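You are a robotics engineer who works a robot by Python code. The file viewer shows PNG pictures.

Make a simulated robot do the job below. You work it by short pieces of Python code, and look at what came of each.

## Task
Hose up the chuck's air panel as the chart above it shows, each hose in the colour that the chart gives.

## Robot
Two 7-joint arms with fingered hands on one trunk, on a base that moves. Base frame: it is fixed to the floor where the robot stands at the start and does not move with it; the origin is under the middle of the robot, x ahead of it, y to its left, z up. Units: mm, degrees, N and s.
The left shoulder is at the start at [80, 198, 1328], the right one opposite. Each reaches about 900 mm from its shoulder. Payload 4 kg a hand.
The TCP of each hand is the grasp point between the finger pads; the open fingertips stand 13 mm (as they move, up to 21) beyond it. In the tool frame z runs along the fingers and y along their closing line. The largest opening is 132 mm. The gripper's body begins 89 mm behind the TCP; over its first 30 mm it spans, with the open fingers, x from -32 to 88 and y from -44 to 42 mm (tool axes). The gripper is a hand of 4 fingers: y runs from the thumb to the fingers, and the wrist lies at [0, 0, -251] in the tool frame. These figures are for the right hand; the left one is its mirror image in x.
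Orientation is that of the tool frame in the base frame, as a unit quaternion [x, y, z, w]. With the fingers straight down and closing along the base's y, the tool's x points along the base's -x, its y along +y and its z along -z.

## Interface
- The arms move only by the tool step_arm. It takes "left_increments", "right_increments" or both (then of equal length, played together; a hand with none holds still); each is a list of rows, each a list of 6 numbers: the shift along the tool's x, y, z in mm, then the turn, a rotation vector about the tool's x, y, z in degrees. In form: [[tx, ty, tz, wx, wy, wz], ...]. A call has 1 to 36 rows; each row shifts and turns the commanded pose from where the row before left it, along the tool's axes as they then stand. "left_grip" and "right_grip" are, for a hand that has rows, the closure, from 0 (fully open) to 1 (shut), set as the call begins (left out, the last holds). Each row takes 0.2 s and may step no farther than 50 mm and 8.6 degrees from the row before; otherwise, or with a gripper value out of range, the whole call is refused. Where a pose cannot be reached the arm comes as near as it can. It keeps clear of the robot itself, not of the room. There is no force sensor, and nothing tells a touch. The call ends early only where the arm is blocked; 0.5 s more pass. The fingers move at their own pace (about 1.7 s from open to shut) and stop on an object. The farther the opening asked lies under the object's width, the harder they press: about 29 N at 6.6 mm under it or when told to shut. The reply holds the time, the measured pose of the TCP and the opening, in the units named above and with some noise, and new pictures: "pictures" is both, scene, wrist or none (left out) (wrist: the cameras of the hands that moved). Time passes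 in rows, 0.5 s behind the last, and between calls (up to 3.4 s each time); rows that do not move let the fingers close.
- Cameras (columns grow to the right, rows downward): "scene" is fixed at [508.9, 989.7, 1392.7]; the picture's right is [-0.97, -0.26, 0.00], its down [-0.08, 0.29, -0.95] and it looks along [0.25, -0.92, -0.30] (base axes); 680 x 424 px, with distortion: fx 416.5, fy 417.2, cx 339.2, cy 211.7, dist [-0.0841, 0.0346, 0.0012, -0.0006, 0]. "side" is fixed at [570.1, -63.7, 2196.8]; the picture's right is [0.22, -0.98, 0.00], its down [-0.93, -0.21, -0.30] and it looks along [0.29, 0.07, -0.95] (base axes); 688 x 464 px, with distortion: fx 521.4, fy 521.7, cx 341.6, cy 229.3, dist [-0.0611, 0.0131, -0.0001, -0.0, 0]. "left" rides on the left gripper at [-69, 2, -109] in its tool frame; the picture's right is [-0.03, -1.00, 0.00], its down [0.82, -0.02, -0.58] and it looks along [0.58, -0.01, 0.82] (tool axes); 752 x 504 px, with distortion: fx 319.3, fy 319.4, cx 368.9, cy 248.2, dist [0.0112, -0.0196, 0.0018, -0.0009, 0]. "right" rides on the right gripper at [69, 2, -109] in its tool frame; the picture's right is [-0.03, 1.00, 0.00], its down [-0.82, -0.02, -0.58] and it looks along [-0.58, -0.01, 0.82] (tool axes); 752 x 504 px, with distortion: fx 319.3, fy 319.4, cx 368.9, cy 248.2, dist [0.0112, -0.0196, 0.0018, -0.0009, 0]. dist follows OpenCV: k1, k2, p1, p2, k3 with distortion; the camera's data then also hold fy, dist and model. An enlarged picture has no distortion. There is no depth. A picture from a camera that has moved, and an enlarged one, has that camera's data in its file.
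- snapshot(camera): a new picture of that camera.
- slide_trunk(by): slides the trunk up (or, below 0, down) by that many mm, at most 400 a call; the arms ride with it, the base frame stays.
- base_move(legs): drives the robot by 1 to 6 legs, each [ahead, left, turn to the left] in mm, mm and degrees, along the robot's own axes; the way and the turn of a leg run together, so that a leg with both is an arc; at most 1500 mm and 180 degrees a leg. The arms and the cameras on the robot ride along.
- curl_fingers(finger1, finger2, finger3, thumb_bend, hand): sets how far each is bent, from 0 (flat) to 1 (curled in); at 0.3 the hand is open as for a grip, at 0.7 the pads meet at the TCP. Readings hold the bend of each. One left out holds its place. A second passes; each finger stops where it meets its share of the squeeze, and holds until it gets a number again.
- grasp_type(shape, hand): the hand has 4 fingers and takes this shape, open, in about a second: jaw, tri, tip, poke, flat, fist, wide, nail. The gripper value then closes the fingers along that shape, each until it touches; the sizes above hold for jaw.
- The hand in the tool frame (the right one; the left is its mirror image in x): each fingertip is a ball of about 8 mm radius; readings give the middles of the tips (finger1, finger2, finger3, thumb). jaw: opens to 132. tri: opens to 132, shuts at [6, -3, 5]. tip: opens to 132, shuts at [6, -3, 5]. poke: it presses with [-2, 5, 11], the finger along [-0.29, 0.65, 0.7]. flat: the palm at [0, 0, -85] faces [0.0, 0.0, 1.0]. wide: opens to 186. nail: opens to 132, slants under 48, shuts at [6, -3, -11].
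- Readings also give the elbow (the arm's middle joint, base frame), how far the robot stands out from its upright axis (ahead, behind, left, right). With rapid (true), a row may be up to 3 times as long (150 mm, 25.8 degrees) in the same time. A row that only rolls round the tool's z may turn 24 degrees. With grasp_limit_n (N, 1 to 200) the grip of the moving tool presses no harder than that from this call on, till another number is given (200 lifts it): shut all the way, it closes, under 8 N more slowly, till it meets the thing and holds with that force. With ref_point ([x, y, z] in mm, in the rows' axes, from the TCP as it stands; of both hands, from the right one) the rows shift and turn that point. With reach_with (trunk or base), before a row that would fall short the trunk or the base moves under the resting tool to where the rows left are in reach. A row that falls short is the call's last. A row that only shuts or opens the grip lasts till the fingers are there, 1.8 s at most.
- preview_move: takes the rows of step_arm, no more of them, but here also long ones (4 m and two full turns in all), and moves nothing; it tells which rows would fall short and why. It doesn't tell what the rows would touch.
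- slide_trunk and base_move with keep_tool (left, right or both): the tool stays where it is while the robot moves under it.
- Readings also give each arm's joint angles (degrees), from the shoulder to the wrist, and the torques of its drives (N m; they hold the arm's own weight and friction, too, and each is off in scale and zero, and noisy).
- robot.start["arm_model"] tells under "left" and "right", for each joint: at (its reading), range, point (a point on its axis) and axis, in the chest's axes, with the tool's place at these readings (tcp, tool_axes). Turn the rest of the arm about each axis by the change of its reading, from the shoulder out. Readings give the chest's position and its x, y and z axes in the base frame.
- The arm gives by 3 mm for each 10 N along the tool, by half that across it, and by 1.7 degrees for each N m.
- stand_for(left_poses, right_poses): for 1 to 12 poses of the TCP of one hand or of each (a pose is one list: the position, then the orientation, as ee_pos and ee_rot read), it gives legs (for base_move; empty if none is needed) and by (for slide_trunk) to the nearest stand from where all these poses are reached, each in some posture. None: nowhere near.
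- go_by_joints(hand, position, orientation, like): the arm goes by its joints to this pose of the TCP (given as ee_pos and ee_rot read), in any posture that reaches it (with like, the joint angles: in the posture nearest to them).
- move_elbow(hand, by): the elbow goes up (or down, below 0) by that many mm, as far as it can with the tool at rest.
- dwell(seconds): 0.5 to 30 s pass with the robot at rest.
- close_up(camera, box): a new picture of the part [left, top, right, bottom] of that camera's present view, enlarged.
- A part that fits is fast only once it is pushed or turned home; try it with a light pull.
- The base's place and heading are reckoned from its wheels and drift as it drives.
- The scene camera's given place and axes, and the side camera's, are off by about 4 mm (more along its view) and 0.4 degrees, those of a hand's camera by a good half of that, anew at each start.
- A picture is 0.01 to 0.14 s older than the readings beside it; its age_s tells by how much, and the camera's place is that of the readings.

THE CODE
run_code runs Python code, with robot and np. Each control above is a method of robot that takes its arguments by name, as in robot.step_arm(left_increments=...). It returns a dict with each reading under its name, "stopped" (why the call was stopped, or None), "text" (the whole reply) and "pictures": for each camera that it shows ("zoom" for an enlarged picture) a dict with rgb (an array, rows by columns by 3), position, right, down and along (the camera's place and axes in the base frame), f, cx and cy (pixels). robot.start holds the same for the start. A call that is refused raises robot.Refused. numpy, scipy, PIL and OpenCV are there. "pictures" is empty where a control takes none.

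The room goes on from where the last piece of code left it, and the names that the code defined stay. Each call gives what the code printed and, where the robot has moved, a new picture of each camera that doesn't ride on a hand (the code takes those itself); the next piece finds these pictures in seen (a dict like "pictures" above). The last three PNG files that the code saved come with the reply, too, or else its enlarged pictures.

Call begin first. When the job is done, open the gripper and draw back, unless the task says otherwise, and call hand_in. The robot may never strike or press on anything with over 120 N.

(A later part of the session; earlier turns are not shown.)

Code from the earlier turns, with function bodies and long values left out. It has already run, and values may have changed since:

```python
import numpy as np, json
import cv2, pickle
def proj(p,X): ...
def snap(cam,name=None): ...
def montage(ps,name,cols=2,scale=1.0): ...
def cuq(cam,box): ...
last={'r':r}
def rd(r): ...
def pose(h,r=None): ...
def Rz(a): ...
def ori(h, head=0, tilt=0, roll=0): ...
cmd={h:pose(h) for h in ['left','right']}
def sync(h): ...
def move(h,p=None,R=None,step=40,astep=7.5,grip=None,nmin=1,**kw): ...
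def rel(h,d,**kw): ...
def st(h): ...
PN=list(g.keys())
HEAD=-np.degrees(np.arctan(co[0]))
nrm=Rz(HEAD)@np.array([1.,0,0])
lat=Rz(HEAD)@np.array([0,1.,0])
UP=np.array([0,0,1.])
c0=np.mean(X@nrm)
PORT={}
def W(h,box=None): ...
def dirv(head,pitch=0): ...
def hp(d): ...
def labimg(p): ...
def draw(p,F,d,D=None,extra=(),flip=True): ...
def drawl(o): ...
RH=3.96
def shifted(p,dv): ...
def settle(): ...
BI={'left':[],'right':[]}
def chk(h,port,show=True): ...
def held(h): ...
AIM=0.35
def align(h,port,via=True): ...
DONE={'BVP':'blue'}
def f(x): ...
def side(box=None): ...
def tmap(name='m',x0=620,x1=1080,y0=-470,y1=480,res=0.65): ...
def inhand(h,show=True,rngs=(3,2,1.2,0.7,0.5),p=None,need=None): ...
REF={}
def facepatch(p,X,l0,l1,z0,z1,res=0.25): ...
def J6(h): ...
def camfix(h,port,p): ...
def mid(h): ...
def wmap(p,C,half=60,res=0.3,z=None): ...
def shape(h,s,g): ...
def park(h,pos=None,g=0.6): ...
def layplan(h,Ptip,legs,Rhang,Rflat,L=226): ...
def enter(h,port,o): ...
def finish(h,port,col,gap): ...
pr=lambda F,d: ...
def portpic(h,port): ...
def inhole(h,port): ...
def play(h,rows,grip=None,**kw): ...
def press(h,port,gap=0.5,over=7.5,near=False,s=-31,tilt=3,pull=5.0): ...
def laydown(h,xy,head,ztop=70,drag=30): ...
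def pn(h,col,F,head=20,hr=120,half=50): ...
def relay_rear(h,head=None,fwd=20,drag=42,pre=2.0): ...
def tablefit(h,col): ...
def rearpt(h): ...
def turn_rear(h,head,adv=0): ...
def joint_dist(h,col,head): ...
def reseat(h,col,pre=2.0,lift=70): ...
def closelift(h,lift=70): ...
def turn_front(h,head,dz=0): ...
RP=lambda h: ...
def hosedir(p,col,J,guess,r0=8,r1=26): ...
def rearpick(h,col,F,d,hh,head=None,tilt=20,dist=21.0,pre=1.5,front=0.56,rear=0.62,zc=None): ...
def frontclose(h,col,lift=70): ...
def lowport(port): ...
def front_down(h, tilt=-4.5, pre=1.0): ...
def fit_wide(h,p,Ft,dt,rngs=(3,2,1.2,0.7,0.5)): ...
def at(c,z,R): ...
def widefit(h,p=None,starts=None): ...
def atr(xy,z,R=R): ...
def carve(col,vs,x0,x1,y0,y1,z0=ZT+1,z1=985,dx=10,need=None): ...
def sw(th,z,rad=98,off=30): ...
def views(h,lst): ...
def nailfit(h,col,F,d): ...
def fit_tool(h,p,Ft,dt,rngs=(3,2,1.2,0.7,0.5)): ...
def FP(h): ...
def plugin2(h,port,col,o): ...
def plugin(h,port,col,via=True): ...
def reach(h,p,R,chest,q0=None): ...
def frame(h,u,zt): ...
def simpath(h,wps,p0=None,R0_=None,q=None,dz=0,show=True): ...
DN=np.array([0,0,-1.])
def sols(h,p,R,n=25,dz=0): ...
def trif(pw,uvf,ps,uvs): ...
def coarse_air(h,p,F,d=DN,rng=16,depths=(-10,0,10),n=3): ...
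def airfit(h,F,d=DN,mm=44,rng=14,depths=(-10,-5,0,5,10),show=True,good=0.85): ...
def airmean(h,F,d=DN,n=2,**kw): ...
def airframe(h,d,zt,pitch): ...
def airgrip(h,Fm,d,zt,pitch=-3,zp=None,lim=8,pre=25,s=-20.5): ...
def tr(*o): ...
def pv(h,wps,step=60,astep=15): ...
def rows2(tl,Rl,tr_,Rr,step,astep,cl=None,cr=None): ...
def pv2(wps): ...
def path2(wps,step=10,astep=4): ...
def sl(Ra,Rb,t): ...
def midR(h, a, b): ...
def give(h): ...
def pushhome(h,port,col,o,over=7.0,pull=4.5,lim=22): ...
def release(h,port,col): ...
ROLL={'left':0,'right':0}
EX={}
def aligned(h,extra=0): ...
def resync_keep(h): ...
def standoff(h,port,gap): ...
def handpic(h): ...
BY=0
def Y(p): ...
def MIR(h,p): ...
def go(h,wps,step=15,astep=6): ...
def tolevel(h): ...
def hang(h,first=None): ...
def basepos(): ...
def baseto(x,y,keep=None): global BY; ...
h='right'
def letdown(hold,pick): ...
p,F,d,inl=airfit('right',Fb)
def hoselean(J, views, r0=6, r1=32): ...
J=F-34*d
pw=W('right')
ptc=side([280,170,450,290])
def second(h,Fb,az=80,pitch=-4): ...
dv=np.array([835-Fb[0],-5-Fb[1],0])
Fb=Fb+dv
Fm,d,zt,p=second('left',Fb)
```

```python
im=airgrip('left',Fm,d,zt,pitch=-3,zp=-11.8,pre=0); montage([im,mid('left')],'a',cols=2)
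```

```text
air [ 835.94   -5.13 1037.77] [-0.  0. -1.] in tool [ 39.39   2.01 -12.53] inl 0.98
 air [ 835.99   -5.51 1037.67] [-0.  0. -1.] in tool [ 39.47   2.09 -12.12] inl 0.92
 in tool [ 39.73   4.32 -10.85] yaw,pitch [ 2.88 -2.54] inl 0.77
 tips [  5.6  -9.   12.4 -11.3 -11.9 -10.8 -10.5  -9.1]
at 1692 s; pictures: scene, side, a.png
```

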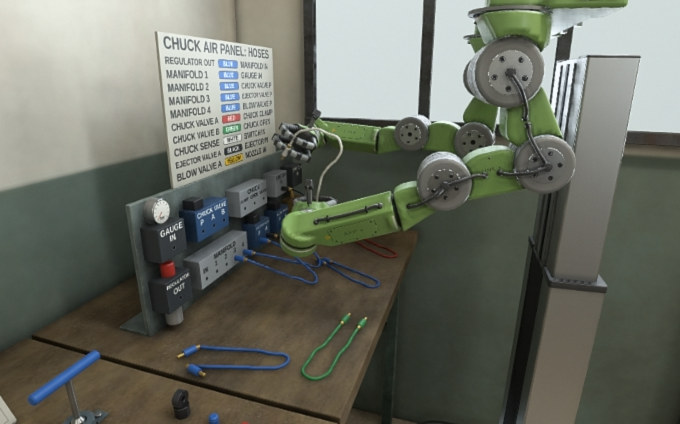

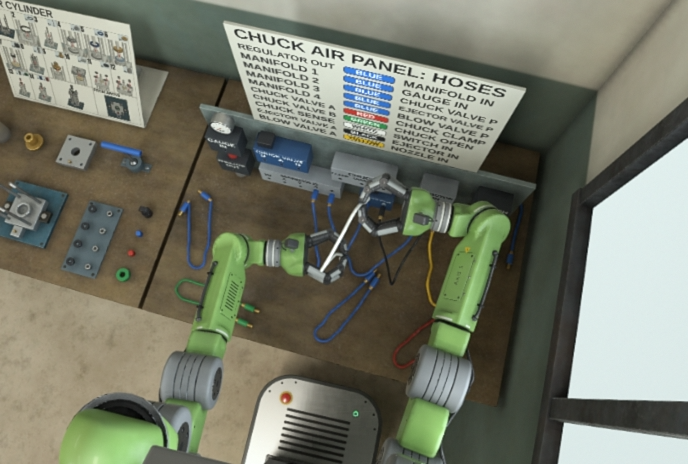

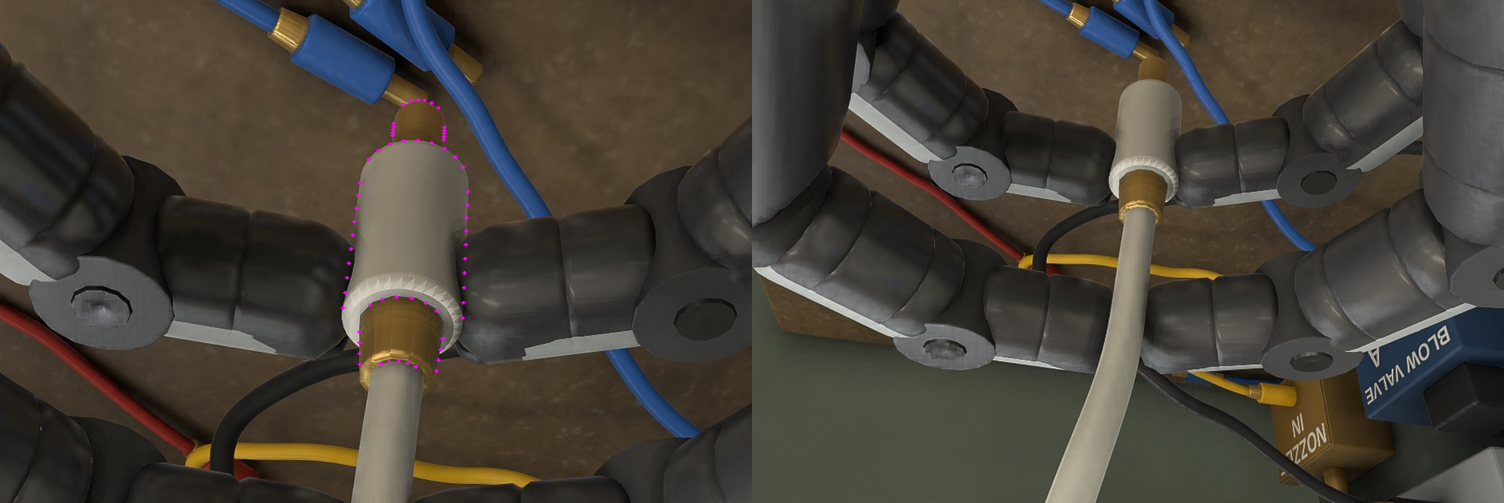

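```python
def midT(h,a,b): return midR(h,a,b)
wps=[([855,55,1075],midR('left',20,5),[880,-60,1180],midR('right',45,10)),
     ([865,75,1065],midR('left',70,25),[870,-90,1120],midR('right',85,30)),
     ([875,55,1060],midR('left',98,55),[875,-130,1090],midR('right',105,60)),
     ([890,20,1060],ori('left',HEAD,8),[885,-190,1085],ori('right',HEAD,15)),
     ([905,-60,1070],ori('left',HEAD,8),[915,-290,1065],ori('right',HEAD,6))]
simpath('left',[w[:2] for w in wps]); simpath('right',[w[2:] for w in wps]); print(pv2(wps))
```

```text
[ 855.   55. 1075.] [  13.    5.   64.    2.  133. -136.   10.] err 0.0 maxstep 4.0 J2min -23.0
[ 865.   75. 1065.] [  12.    5.   61.   23.  119. -141.  -24.] err 0.0 maxstep 5.0 J2min 5.0
[ 875.   55. 1060.] [   0.  -12.   67.   57.   81. -128.  -36.] err 0.0 maxstep 5.0 J2min -12.0
[ 890.   20. 1060.] [ -22.    1.   65.   49.   50. -138.  -19.] err 0.0 maxstep 4.0 J2min -11.0
[ 905.  -60. 1070.] [ -30.   16.   57.   40.   46. -134.  -14.] err 0.0 maxstep 2.0 J2min 3.0
[ 880.  -60. 1180.] [  13.    7.   72.   12.  138. -142.    8.] err 0.0 maxstep 2.0 J2min 6.0
[ 870.  -90. 1120.] [  14.   -2.   70.   35.  119. -144.  -24.] err 0.0 maxstep 5.0 J2min -2.0
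[ 875. -130. 1090.] [   8.  -14.   68.   67.   85. -137.  -37.] err 0.0 maxstep 5.0 J2min -14.0
[ 885. -190. 1085.] [  -2.  -12.   66.   71.   56. -144.  -30.] err 0.0 maxstep 4.0 J2min -14.0
[ 915. -290. 1065.] [  11.    6.   58.   54.   60. -147.  -39.] err 0.0 maxstep 3.0 J2min -10.0
True
at 1692 s; pictures: scene, side
```

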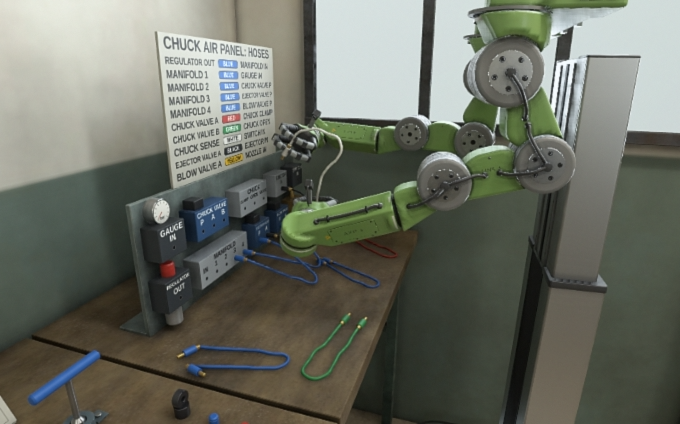

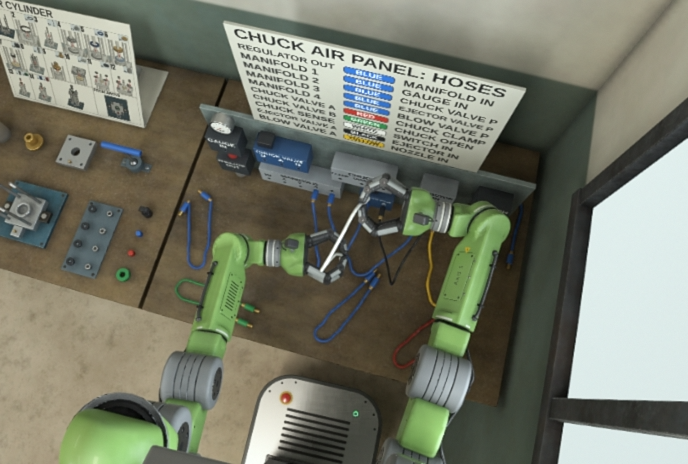

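```python
TW=wps
for w in wps: path2([w])
inhand('left'); inhand('right'); EX['SW']=-2.5
t,R=standoff('right','SW',35); path2([([925,-75,1065],ori('left',HEAD,4),t,R)])
o=align('right','SW'); montage([drawl(o),cuq('side',[330,130,560,300])['rgb']],'a',cols=2); st('right')
```

```text
in tool [ 38.84   4.45 -10.55] yaw,pitch [ 3.87 -5.68] inl 0.78
 in tool [ 37.6    1.56 -14.28] yaw,pitch [4.84 6.04] inl 0.77
 in tool [ 37.64   1.55 -14.25] yaw,pitch [4.9  6.05] inl 0.8
 look gap 9.2 lat -2.65 up -1.75 | yaw 0.0 pitch 3.8 | rim 37 sc 0.85 inl 0.78 [ 37.61   1.55 -14.29]
 look gap 7.4 lat -0.40 up 0.32 | yaw 0.2 pitch 4.0 | rim 39 sc 0.86 inl 0.78 [ 37.9    1.56 -14.05]
 look gap 5.7 lat -0.26 up -0.50 | yaw 0.1 pitch 3.8 | rim 32 sc 0.84 inl 0.80 [ 37.68   1.56 -14.22]
right pos [ 949.5 -304.7 1056.9] err [3.52 2.24 0.2 ] rot err [ 0.05 -0.21  0.11] w 3.8 q [11.5, 23.5, 48.6, 34.7, 53.8, -140.0, -40.0] elbow [659.8, -244.8, 1258.0]
at 1713 s; pictures: scene, side, a.png
```

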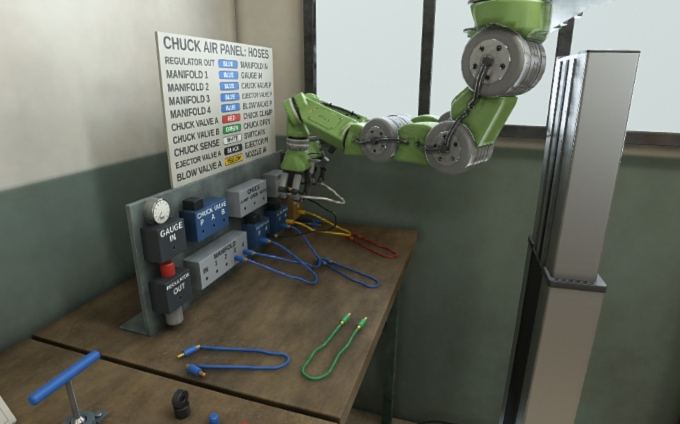

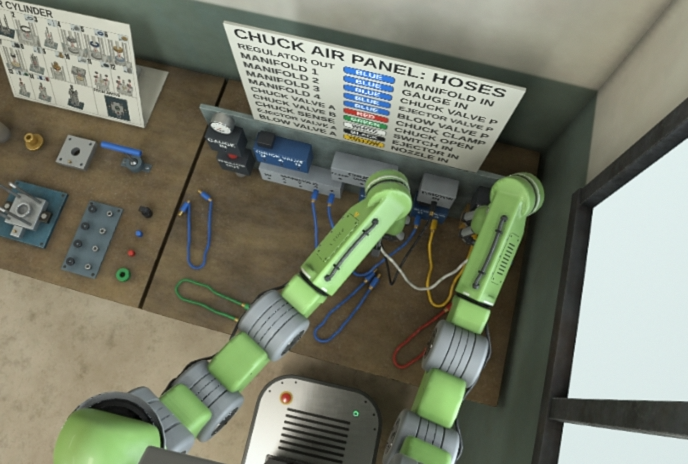

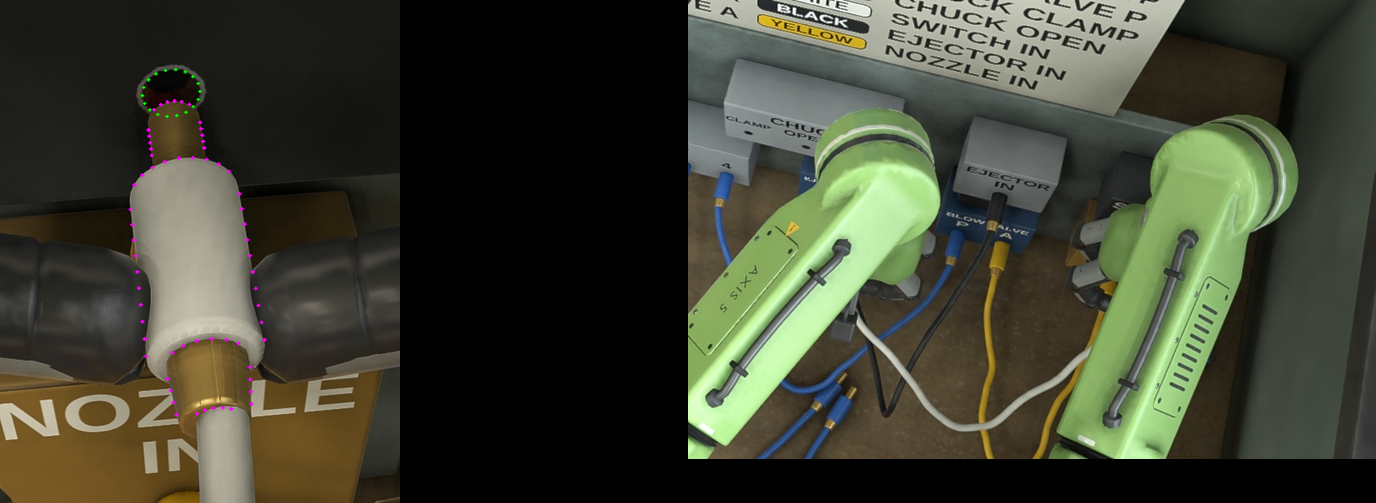

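```python
print(o['X']-PORT['SW'],BI['right'],AIM,RH)
def facedepth(h,port):
    # distance of the face from the size of its lettering
    p=portpic(h,port); X=PORT[port]; v=X+25*UP-p['position']; out=[]
    p,m=camfix(h,port,p); v=X+25*UP-p['position']; v=v/(v@nrm)
    for k in np.arange(-6,6.1,1.0):
        q=shifted(p,-k*v); A=facepatch(q,X,-19,19,6,44).astype(np.float32).mean(2); M=cv2.matchTemplate(cv2.GaussianBlur(A,(0,0),1.5),REF[port].astype(np.float32).mean(2),cv2.TM_CCOEFF_NORMED); out.append(M.max())
    return np.round(out,3)
print(facedepth('right','SW')); print(facedepth('left','SENSE'))
for hh,port in (('right','SW'),('left','SENSE')):
    p=portpic(hh,port); q,m=camfix(hh,port,p); print(hh,q['position']-p['position'],m)
```

```text
[-0.04 -0.92 -2.32] [np.float64(-2.9037871754234965), np.float64(-3.5418641986143236), np.float64(-3.328016341149377)] 0.35 3.96
[0.95 0.96 0.97 0.98 0.99 0.99 0.99 0.98 0.97 0.96 0.95 0.94 0.92]
[0.93 0.94 0.96 0.97 0.98 0.98 0.99 0.99 0.99 0.99 0.98 0.98 0.98]
right [0.04 0.75 1.75] 0.98532295
left [ 0.02  0.5  -0.75] 0.98562473
at 1713 s; pictures: 2083_zoom.png, 2085_zoom.png, 2087_zoom.png
```

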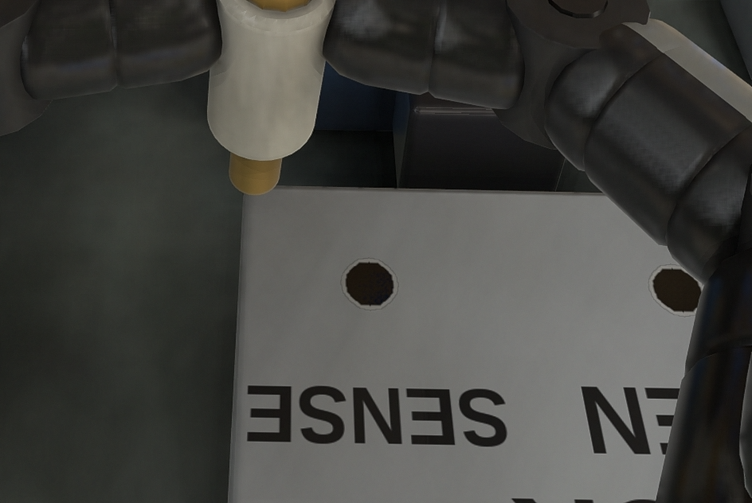

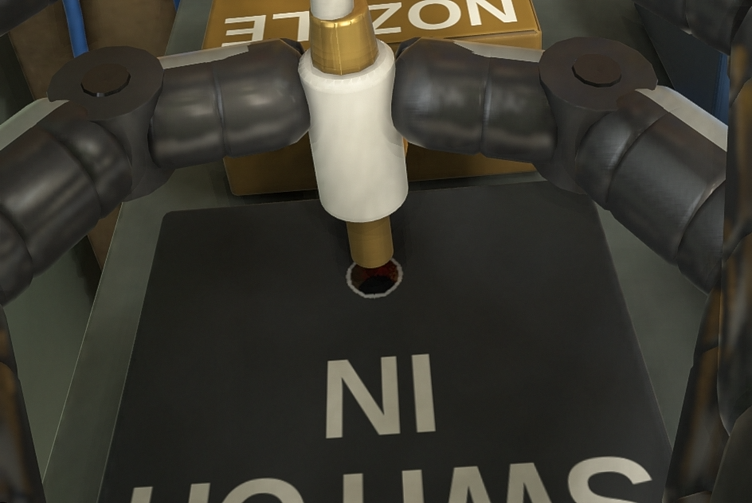

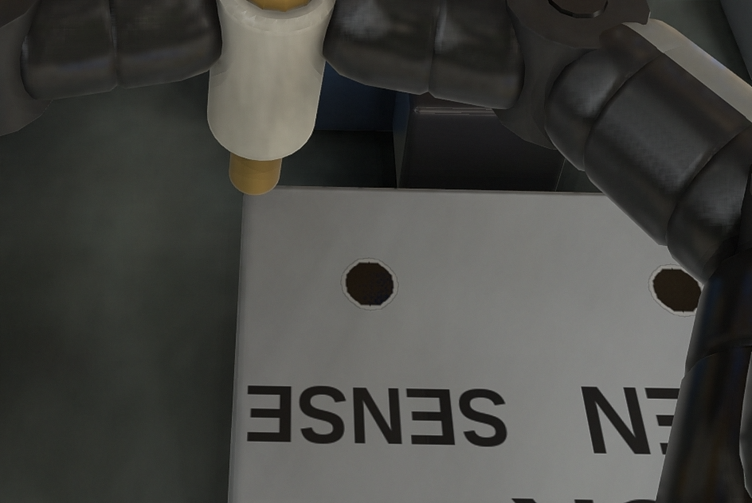

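```python
def facefix(h,port,n=3):
    global c0
    ks=[]; K=np.arange(-6,6.1,1.0); X=PORT[port]; T_=REF[port].astype(np.float32).mean(2)
    for i in range(n):
        p,m=camfix(h,port,portpic(h,port)); v=X+25*UP-p['position']; v=v/(v@nrm)
        sc=np.array([cv2.matchTemplate(cv2.GaussianBlur(facepatch(shifted(p,-k*v),X,-19,19,6,44).astype(np.float32).mean(2),(0,0),1.5),T_,cv2.TM_CCOEFF_NORMED).max() for k in K])
        j=int(np.clip(sc.argmax(),3,len(K)-4)); co=np.polyfit(K[j-3:j+4],sc[j-3:j+4],2)
        if sc.max()>0.9 and co[0]<0: ks.append(np.clip(-co[1]/2/co[0],-6,6))
        if i<n-1: settle()
    if not ks: print(' face not matched'); return 0
    k=float(np.mean(ks)); print(' face off by',np.array(ks))
    for q in PN: PORT[q]=PORT[q]+k*nrm
    c0+=k; return k
def align2(h,port):
    t,R=standoff(h,port,26); move(h,t,R,step=15,astep=5); settle(); inhand(h)
    if not held(h): raise RuntimeError('plug lost')
    facefix(h,port); return align(h,port,via=False)
h='right'; facefix(h,'SW'); o=align(h,'SW',via=False); im=pushhome(h,'SW','white',o,lim=16); montage([im],'a',cols=1); inhand('left');
```

```text
face off by [-0.95 -0.85 -1.02]
 look gap 9.3 lat -2.49 up -0.70 | yaw 0.0 pitch 3.7 | rim 43 sc 0.87 inl 0.78 [ 37.65   1.56 -14.24]
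 look gap 7.6 lat 0.24 up -0.35 | yaw 0.1 pitch 3.8 | rim 37 sc 0.85 inl 0.77 [ 37.86   1.56 -14.09]
 look gap 5.9 lat 0.36 up -0.68 | yaw 0.0 pitch 3.9 | rim 32 sc 0.84 inl 0.78 [ 37.69   1.55 -14.23]
 chk gap 8.8 (10.5) lat 2.0 up 1.6 | pitch 5.8 give 2.0 J6 0.62 inl 0.64
 push gaps [9.31 6.94 5.99 4.64 4.87] give [-0.1   3.31  4.68  7.47 -3.12] J6 [0.78, 1.07, 2.42, 2.97, -1.19]
Traceback (most recent call last):
  File "code198", line 18, in <module>
    h='right'; facefix(h,'SW'); o=align(h,'SW',via=False); im=pushhome(h,'SW','white',o,lim=16); montage([im],'a',cols=1); inhand('left');
                                                              ~~~~~~~~^^^^^^^^^^^^^^^^^^^^^^^^^
  File "code179", line 15, in pushhome
    if o['gap']>1.3: montage(ims+[im],'a',cols=4,scale=0.7); raise RuntimeError('not home, still held')
                                                             ^^^^^^^^^^^^^^^^^^^^^^^^^^^^^^^^^^^^^^^^^^
RuntimeError: not home, still held
at 1727 s; pictures: scene, side, a.png
```

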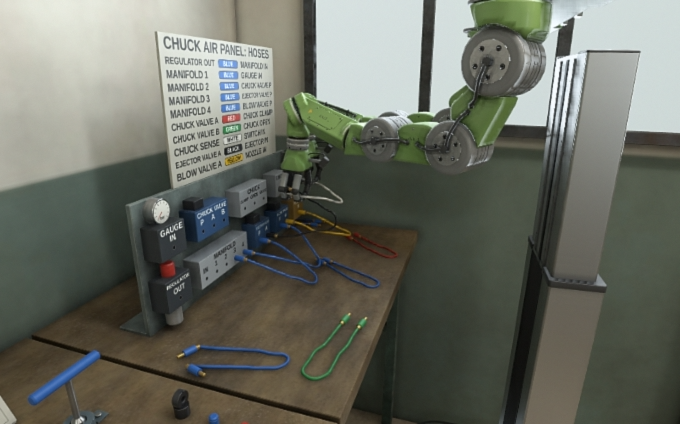

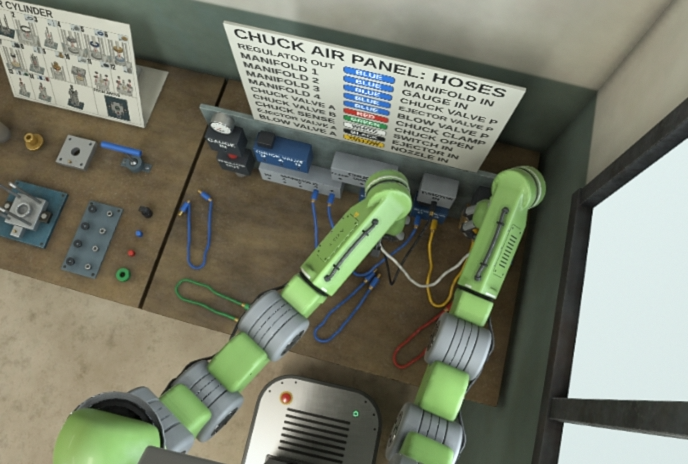

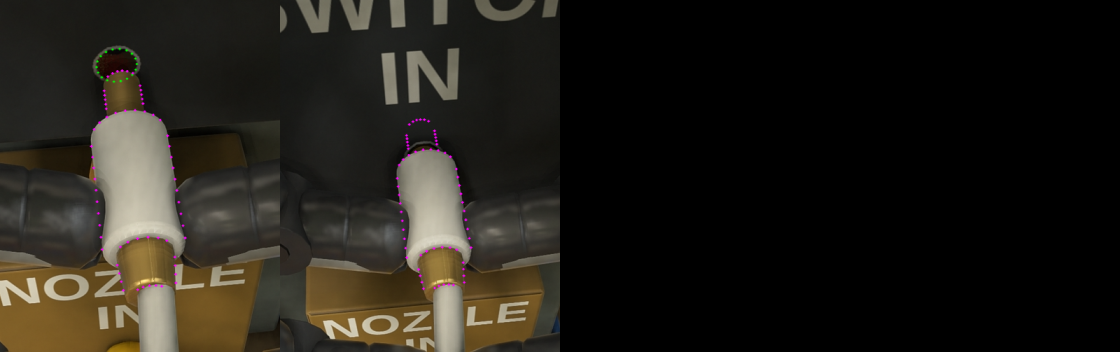

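```python
import inspect
o=inhole('right','SW'); print({k:(np.round(v,2) if k!='p' else None) for k,v in o.items()})
c=chk('right','SW')
print(cmd['right'][0], pose('right')[0], EX, ROLL)
montage([draw(o['p'],o['F'],o['d'])],'a',cols=1,scale=1.0)
```

```text
{'p': None, 'F': array([1000.02, -308.98, 1070.67]), 'd': array([ 1.  , -0.03,  0.06]), 'inl': np.float64(0.55), 'm': np.float32(0.97), 'gap': np.float64(5.3), 'tt': array([ 961.62, -305.47, 1058.55]), 'Rt': array([[-0.99,  0.13, -0.04],
       [ 0.13,  0.99,  0.01],
       [ 0.04,  0.  , -1.  ]]), 'X': array([1005.33, -308.88, 1070.9 ])}
 chk gap 5.1 (6.9) lat 1.8 up 1.0 | pitch 3.1 give 1.4 J6 -0.20 inl 0.56
[ 960.86 -306.84 1056.98] [ 963.  -306.9 1056.8] {'EVA': 0.5, 'SW': -2.5} {'left': 0, 'right': 0}
at 1727 s; pictures: a.png
```

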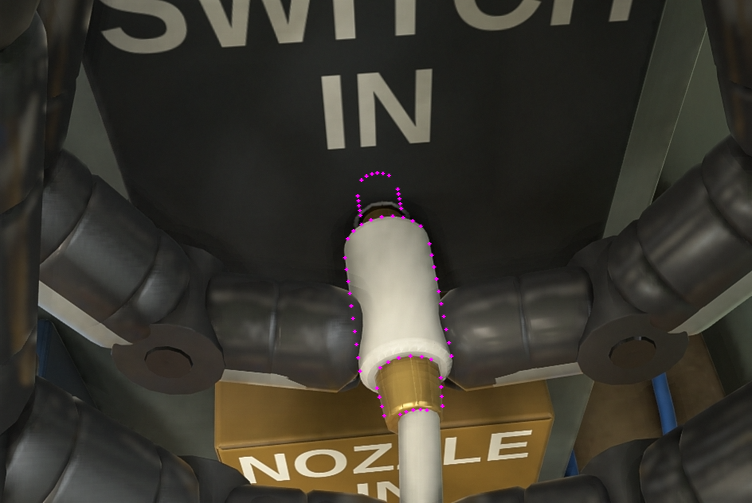

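```python
h='right'; port='SW'
def turnabout(h,c,dR,adv=0,nmin=3):
    p0,R=cmd[h]; return move(h,c+dR@(p0-c)+adv*nrm,dR@R,nmin=nmin,step=3,astep=1.5)
from scipy.spatial.transform import Rotation as Rot_
dR=Rot_.from_rotvec(np.radians(3.0)*lat).as_matrix()
print('lat',lat,'nrm',nrm,'test',dR@nrm)
turnabout(h,PORT[port],dR); settle()
o=inhole(h,port); print('gap %.1f'%o['gap'],hp(o['d']),o['inl'],give(h),J6(h))
base=give(h); gs=[];gv=[];js=[]
for k in range(7):
    o=inhole(h,port); g=give(h)-base; gs.append(o['gap']); gv.append(g); js.append(J6(h))
    if g>7 or (o['gap']<0.8 and g>5.5): break
    rel(h,np.clip(max(o['gap'],0)+6.5-g,1.5,3.0)*nrm,step=1.5)
print(np.array(gs),np.array(gv),js,hp(o['d']))
rel(h,-g*nrm,step=2.5); settle(); o=inhole(h,port); print(o['gap'],hp(o['d']),o['inl'])
montage([draw(o['p'],o['F'],o['d'])],'a',cols=1,scale=1.0)
```

```text
lat [0.05 1.   0.  ] nrm [ 1.   -0.05  0.  ] test [ 1.   -0.05 -0.05]
gap 5.1 (np.float64(-1.5771234409883284), np.float64(0.8979162286967236)) 0.53 -1.7853902388443523 0.04
[ 5.16  5.19  4.64  0.08 -0.02] [0.   2.6  4.12 3.02 5.72] [0.04, 0.91, 1.72, 2.15, 2.35] (np.float64(-1.8669690668285803), np.float64(0.8563187835758845))
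0.12201545272153234 (np.float64(-1.9618647146132413), np.float64(1.2700359635002112)) 0.59
at 1733 s; pictures: scene, side, a.png
```

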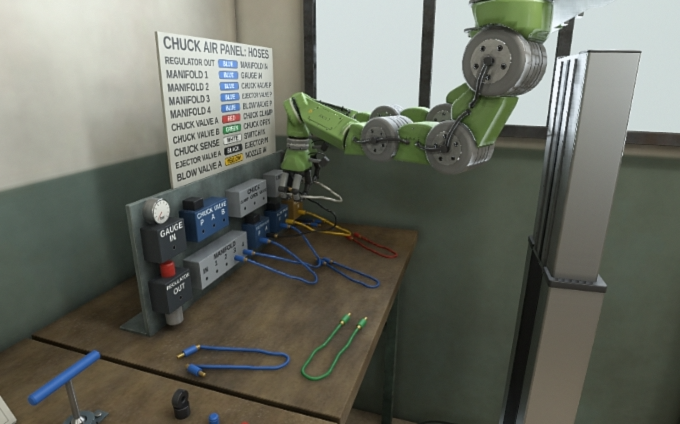

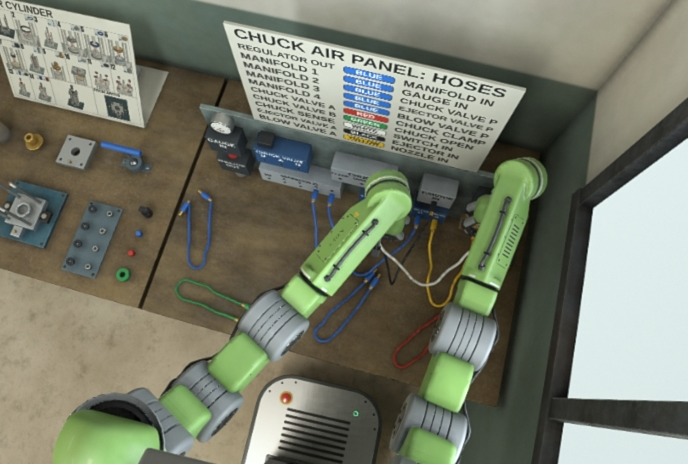

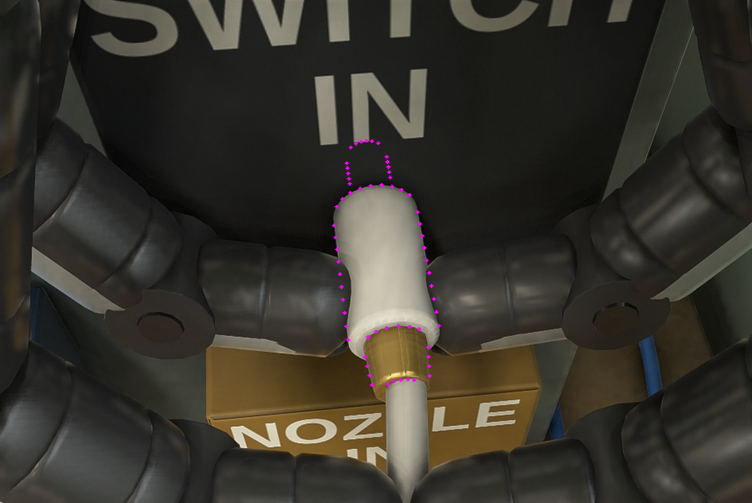

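```python
print(give(h)-base)
rel(h,-3*nrm,step=2); o=inhole(h,port); print('pull',o['gap'],give(h)-base,J6(h))
rel(h,-(give(h)-base)*nrm,nmin=2)
im=release(h,port,'white')
print(DONE)
montage([im],'a',cols=1)
```

```text
0.7040318734230573
pull 0.09460362491499716 -1.686959598960835 -0.19
 SW seat gap -0.11 lat -0.01 | match 0.98 inl 0.72
{'BVP': 'blue', 'M4': 'blue', 'EVP': 'blue', 'M3': ('blue', 0.37), 'BVA': ('yellow', -0.49), 'NOZ': ('yellow', -0.68), 'EJ': ('black', 0.08), 'EVA': ('black', 0.28), 'SW': ('white', -0.11)}
at 1737 s; pictures: scene, side, a.png
```

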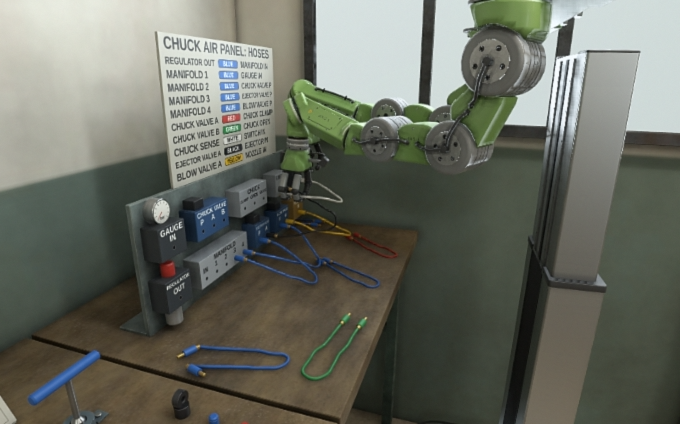

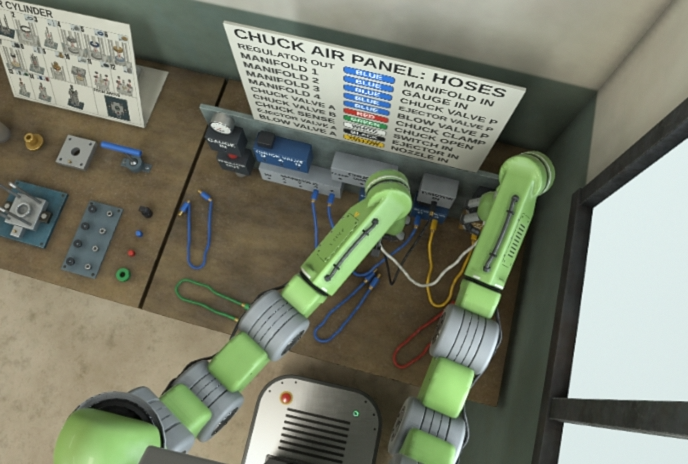

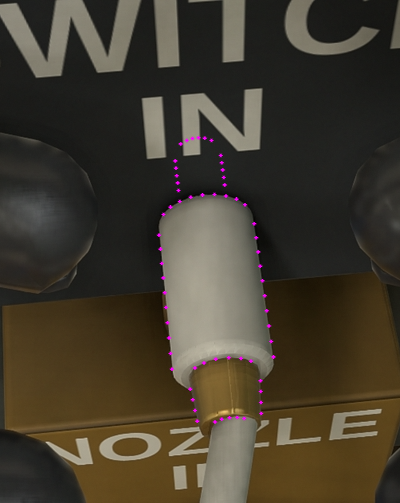

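```python
print(cmd['right'][0])
go('right',[(cmd['right'][0]+np.array([-30,0,15]),ori('right',HEAD,4)),([850,-340,1125],ori('right',HEAD,6))])
o=align2('left','SENSE')
montage([drawl(o)],'a',cols=1)
```

```text
[ 956.99 -306.8  1099.14]
 in tool [ 38.99   4.51 -10.44] yaw,pitch [ 3.96 -5.52] inl 0.8
 face off by [0.82 0.64 0.77]
 look gap 13.0 lat -0.99 up -0.82 | yaw -0.1 pitch 0.1 | rim 44 sc 0.87 inl 0.80 [ 39.3   4.5 -10.2]
 look gap 7.9 lat -0.69 up -0.91 | yaw 0.0 pitch 0.2 | rim 31 sc 0.84 inl 0.81 [ 39.25   4.5  -10.29]
 look gap 5.6 lat -0.48 up -1.11 | yaw -0.2 pitch 0.2 | rim 26 sc 0.81 inl 0.80 [ 39.29   4.5  -10.27]
 look gap 4.5 lat -0.08 up -0.21 | yaw 0.0 pitch 0.3 | rim 27 sc 0.81 inl 0.81 [ 39.35   4.5  -10.21]
at 1747 s; pictures: scene, side, a.png
```

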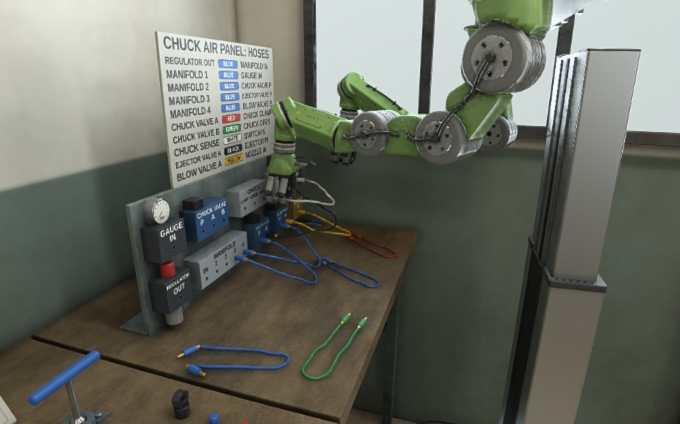

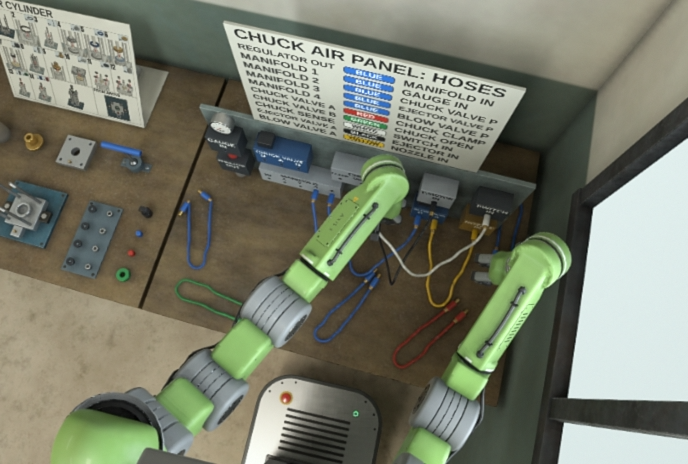

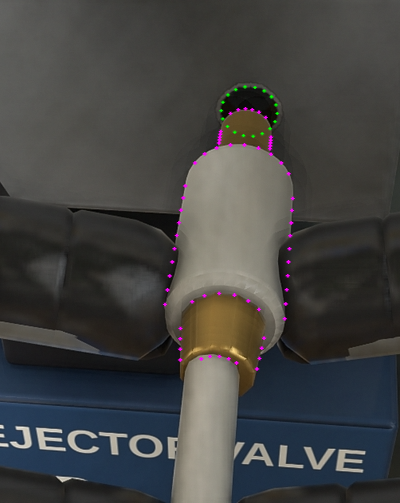

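```python
im=pushhome('left','SENSE','white',o,lim=16)
print(DONE)
montage([im,W('left')['rgb'][::-1,::-1]],'a',cols=2)
```

```text
chk gap 7.4 (8.5) lat 0.9 up 1.3 | pitch 1.3 give 1.1 J6 0.10 inl 0.56
 push gaps [ 6.93  4.92  3.18 -0.74 -0.88 -0.88] give [ 1.2   0.35  3.42  2.7   6.01 -2.98] J6 [-0.01, 0.41, 0.82, 0.8, 1.8, -0.55]
 SENSE seat gap -0.50 lat -0.11 | match 0.94 inl 0.70
{'BVP': 'blue', 'M4': 'blue', 'EVP': 'blue', 'M3': ('blue', 0.37), 'BVA': ('yellow', -0.49), 'NOZ': ('yellow', -0.68), 'EJ': ('black', 0.08), 'EVA': ('black', 0.28), 'SW': ('white', -0.11), 'SENSE': ('white', -0.5)}
at 1761 s; pictures: scene, side, a.png
```

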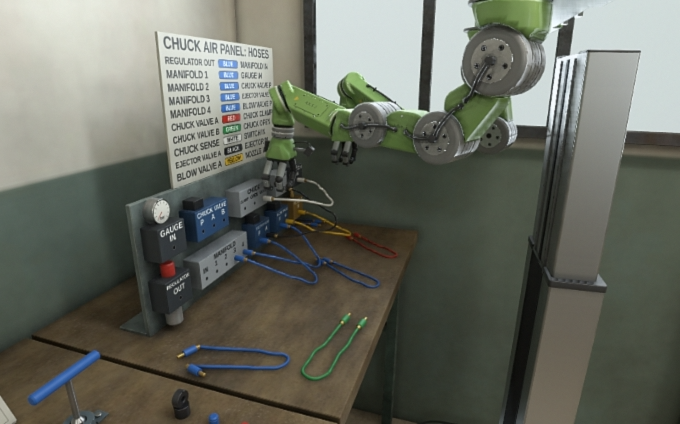

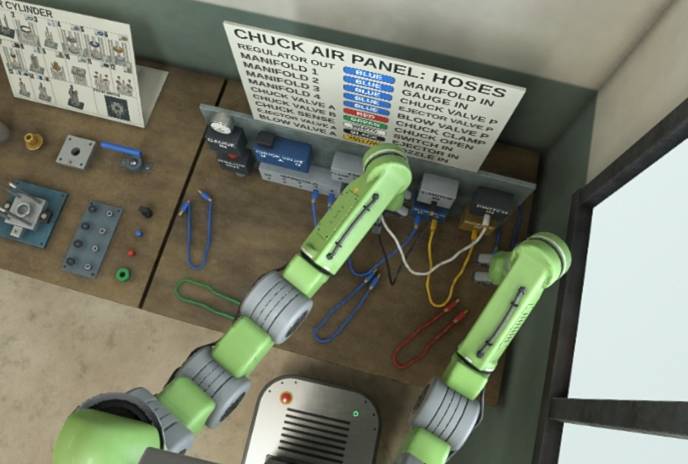

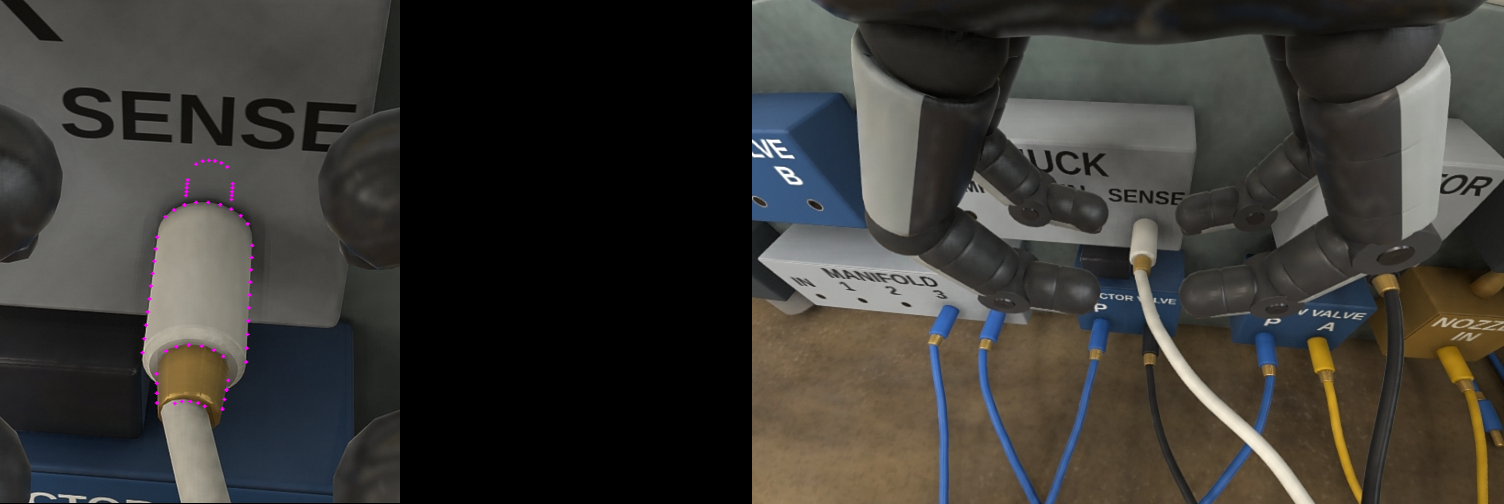

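```python
go('left',[(cmd['left'][0]+np.array([-40,10,15]),ori('left',HEAD,4)),([860,60,1120],ori('left',0,3)),([850,250,1100],ori('left',0,0))])
tmap('m')
print({k:np.round(v,1) for k,v in PORT.items()})
```

```text
{'GAUGE': array([1036.9,  325.3, 1070.9]), 'REG': array([1036.9,  325.3,  955.8]), 'MIN': array([1032.3,  230.3,  955.8]), 'M1': array([1030.3,  188.4,  955.8]), 'M2': array([1028.2,  146.3,  955.8]), 'M3': array([1026.2,  104.4,  955.8]), 'M4': array([1024.1,   62.5,  955.8]), 'CVP': array([1032.1,  225.4, 1070.9]), 'CVA': array([1030. ,  183.4, 1070.9]), 'CVB': array([1028. ,  141.4, 1070.9]), 'CLAMP': array([1023.1,   40.6, 1070.9]), 'OPEN': array([1020.6,  -11.3, 1070.9]), 'SENSE': array([1018. ,  -63.2, 1070.9]), 'EVP': array([1019.7,  -29.4,  955.8]), 'EVA': array([1017.6,  -71.4,  955.8]), 'BVP': array([1013.1, -164.1,  955.8]), 'BVA': array([1011.1, -206.1,  955.8]), 'NOZ': array([1006.1, -308.9,  955.8]), 'EJ': array([1012.2, -184. , 1070.9]), 'SW': array([1006.1, -308.9, 1070.9])}
at 1766 s; pictures: scene, side, m.png
```

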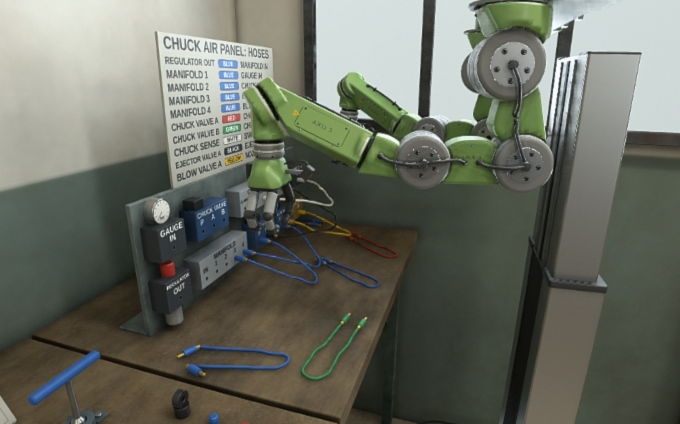

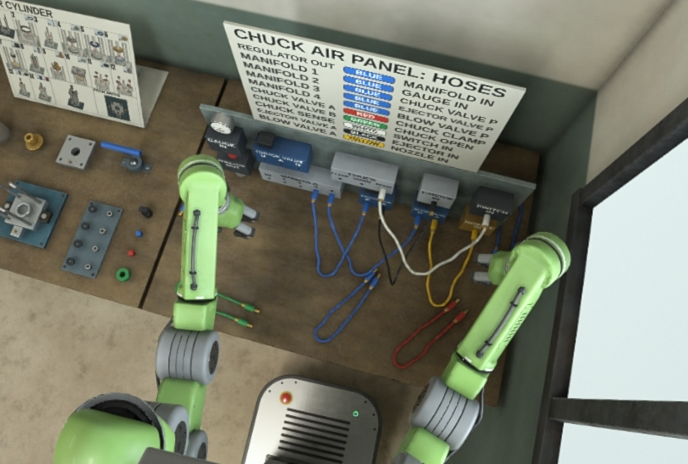

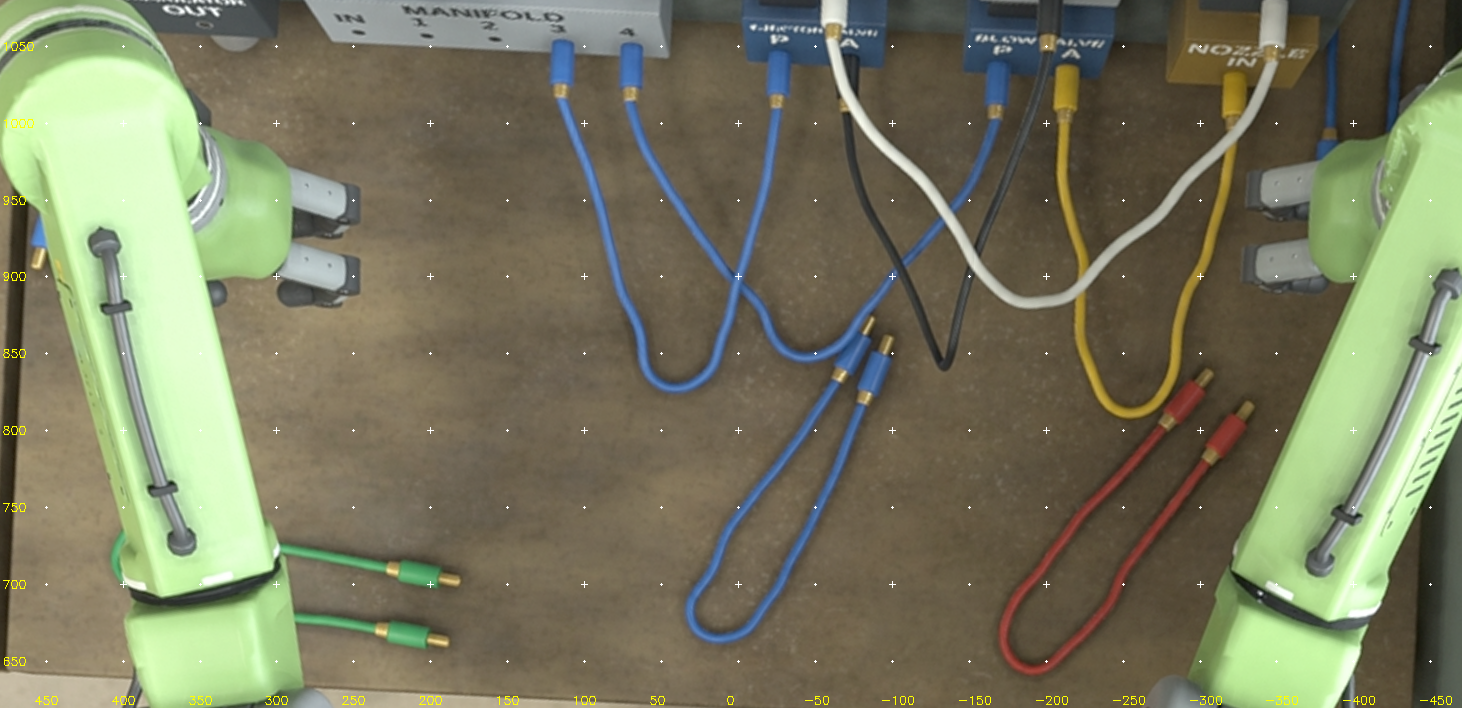

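```python
BX=0
def Y(p): return np.array(p,float)+[BX,BY,0]
def baseto(x,y,keep=None):
    global BY,BX
    b=basepos(); dv=Rz(-b[2])@np.array([x-b[0],y-b[1],0]); kw={'keep_tool':keep} if keep else {}
    r=rd(robot.base_move(legs=[[float(dv[0]),float(dv[1]),float(-b[2])]],**kw)); settle(); print('base',basepos(),r['stopped']); sync('left'); sync('right'); BY=y; BX=x-344
    if r['stopped']: raise RuntimeError('base stopped')
go('right',[([835,-290,1150],ori('right',0,8))])
print([l for l in last['r']['text'].split('\n') if 'stands' in l or 'ahead' in l])
baseto(250,3); baseto(250,200)
print(cmd['left'][0],cmd['right'][0])
tolevel('right')
p=W('left'); montage([p['rgb'][::-1,::-1]],'a',cols=1)
```

```text
['stands out: [563.0, 275.0, 321.0, 362.0]']
base [254.8   1.2   0.1] None
base [247.1 196.    0.3] None
[ 749.8  446.6 1100.9] [ 739.8  -94.5 1149.4]
at 1781 s; pictures: scene, side, a.png
```

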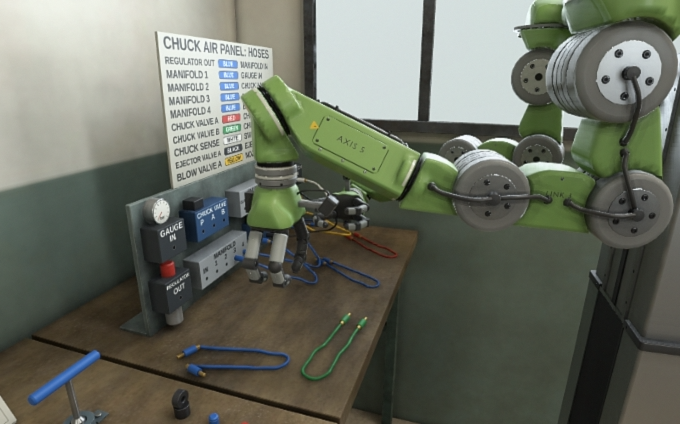

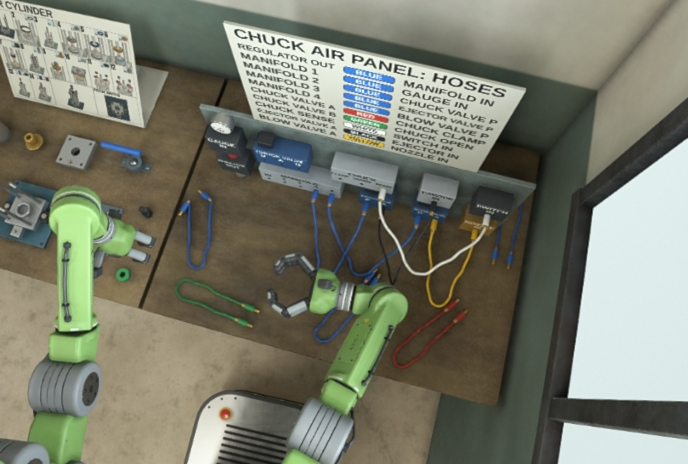

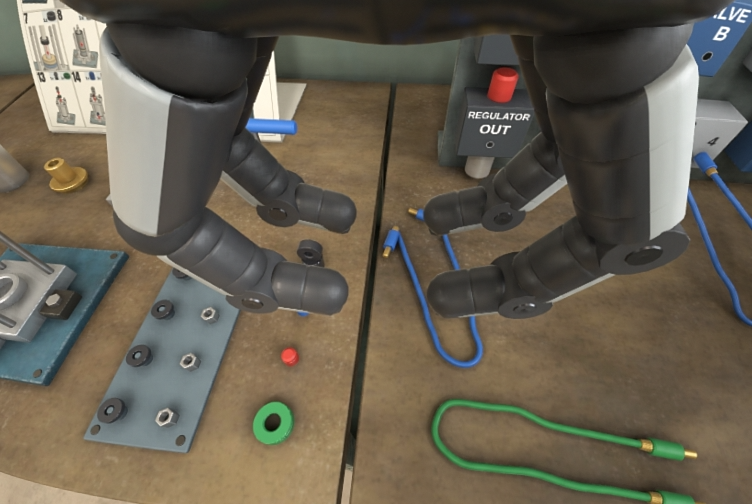

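```python
go('left',[([765,400,1020],ori('left',-30,0)),([770,395,975],ori('left',-55,0))])
settle(); p=W('left'); montage([wmap(p,[790,385],100,0.35),p['rgb'][::-1,::-1]],'a',cols=2)
print(last['r']['left_joint angles'])
```

```text
[0.2, -4.9, 57.7, 55.2, 52.8, -138.2, -92.9]
at 1784 s; pictures: scene, side, a.png
```

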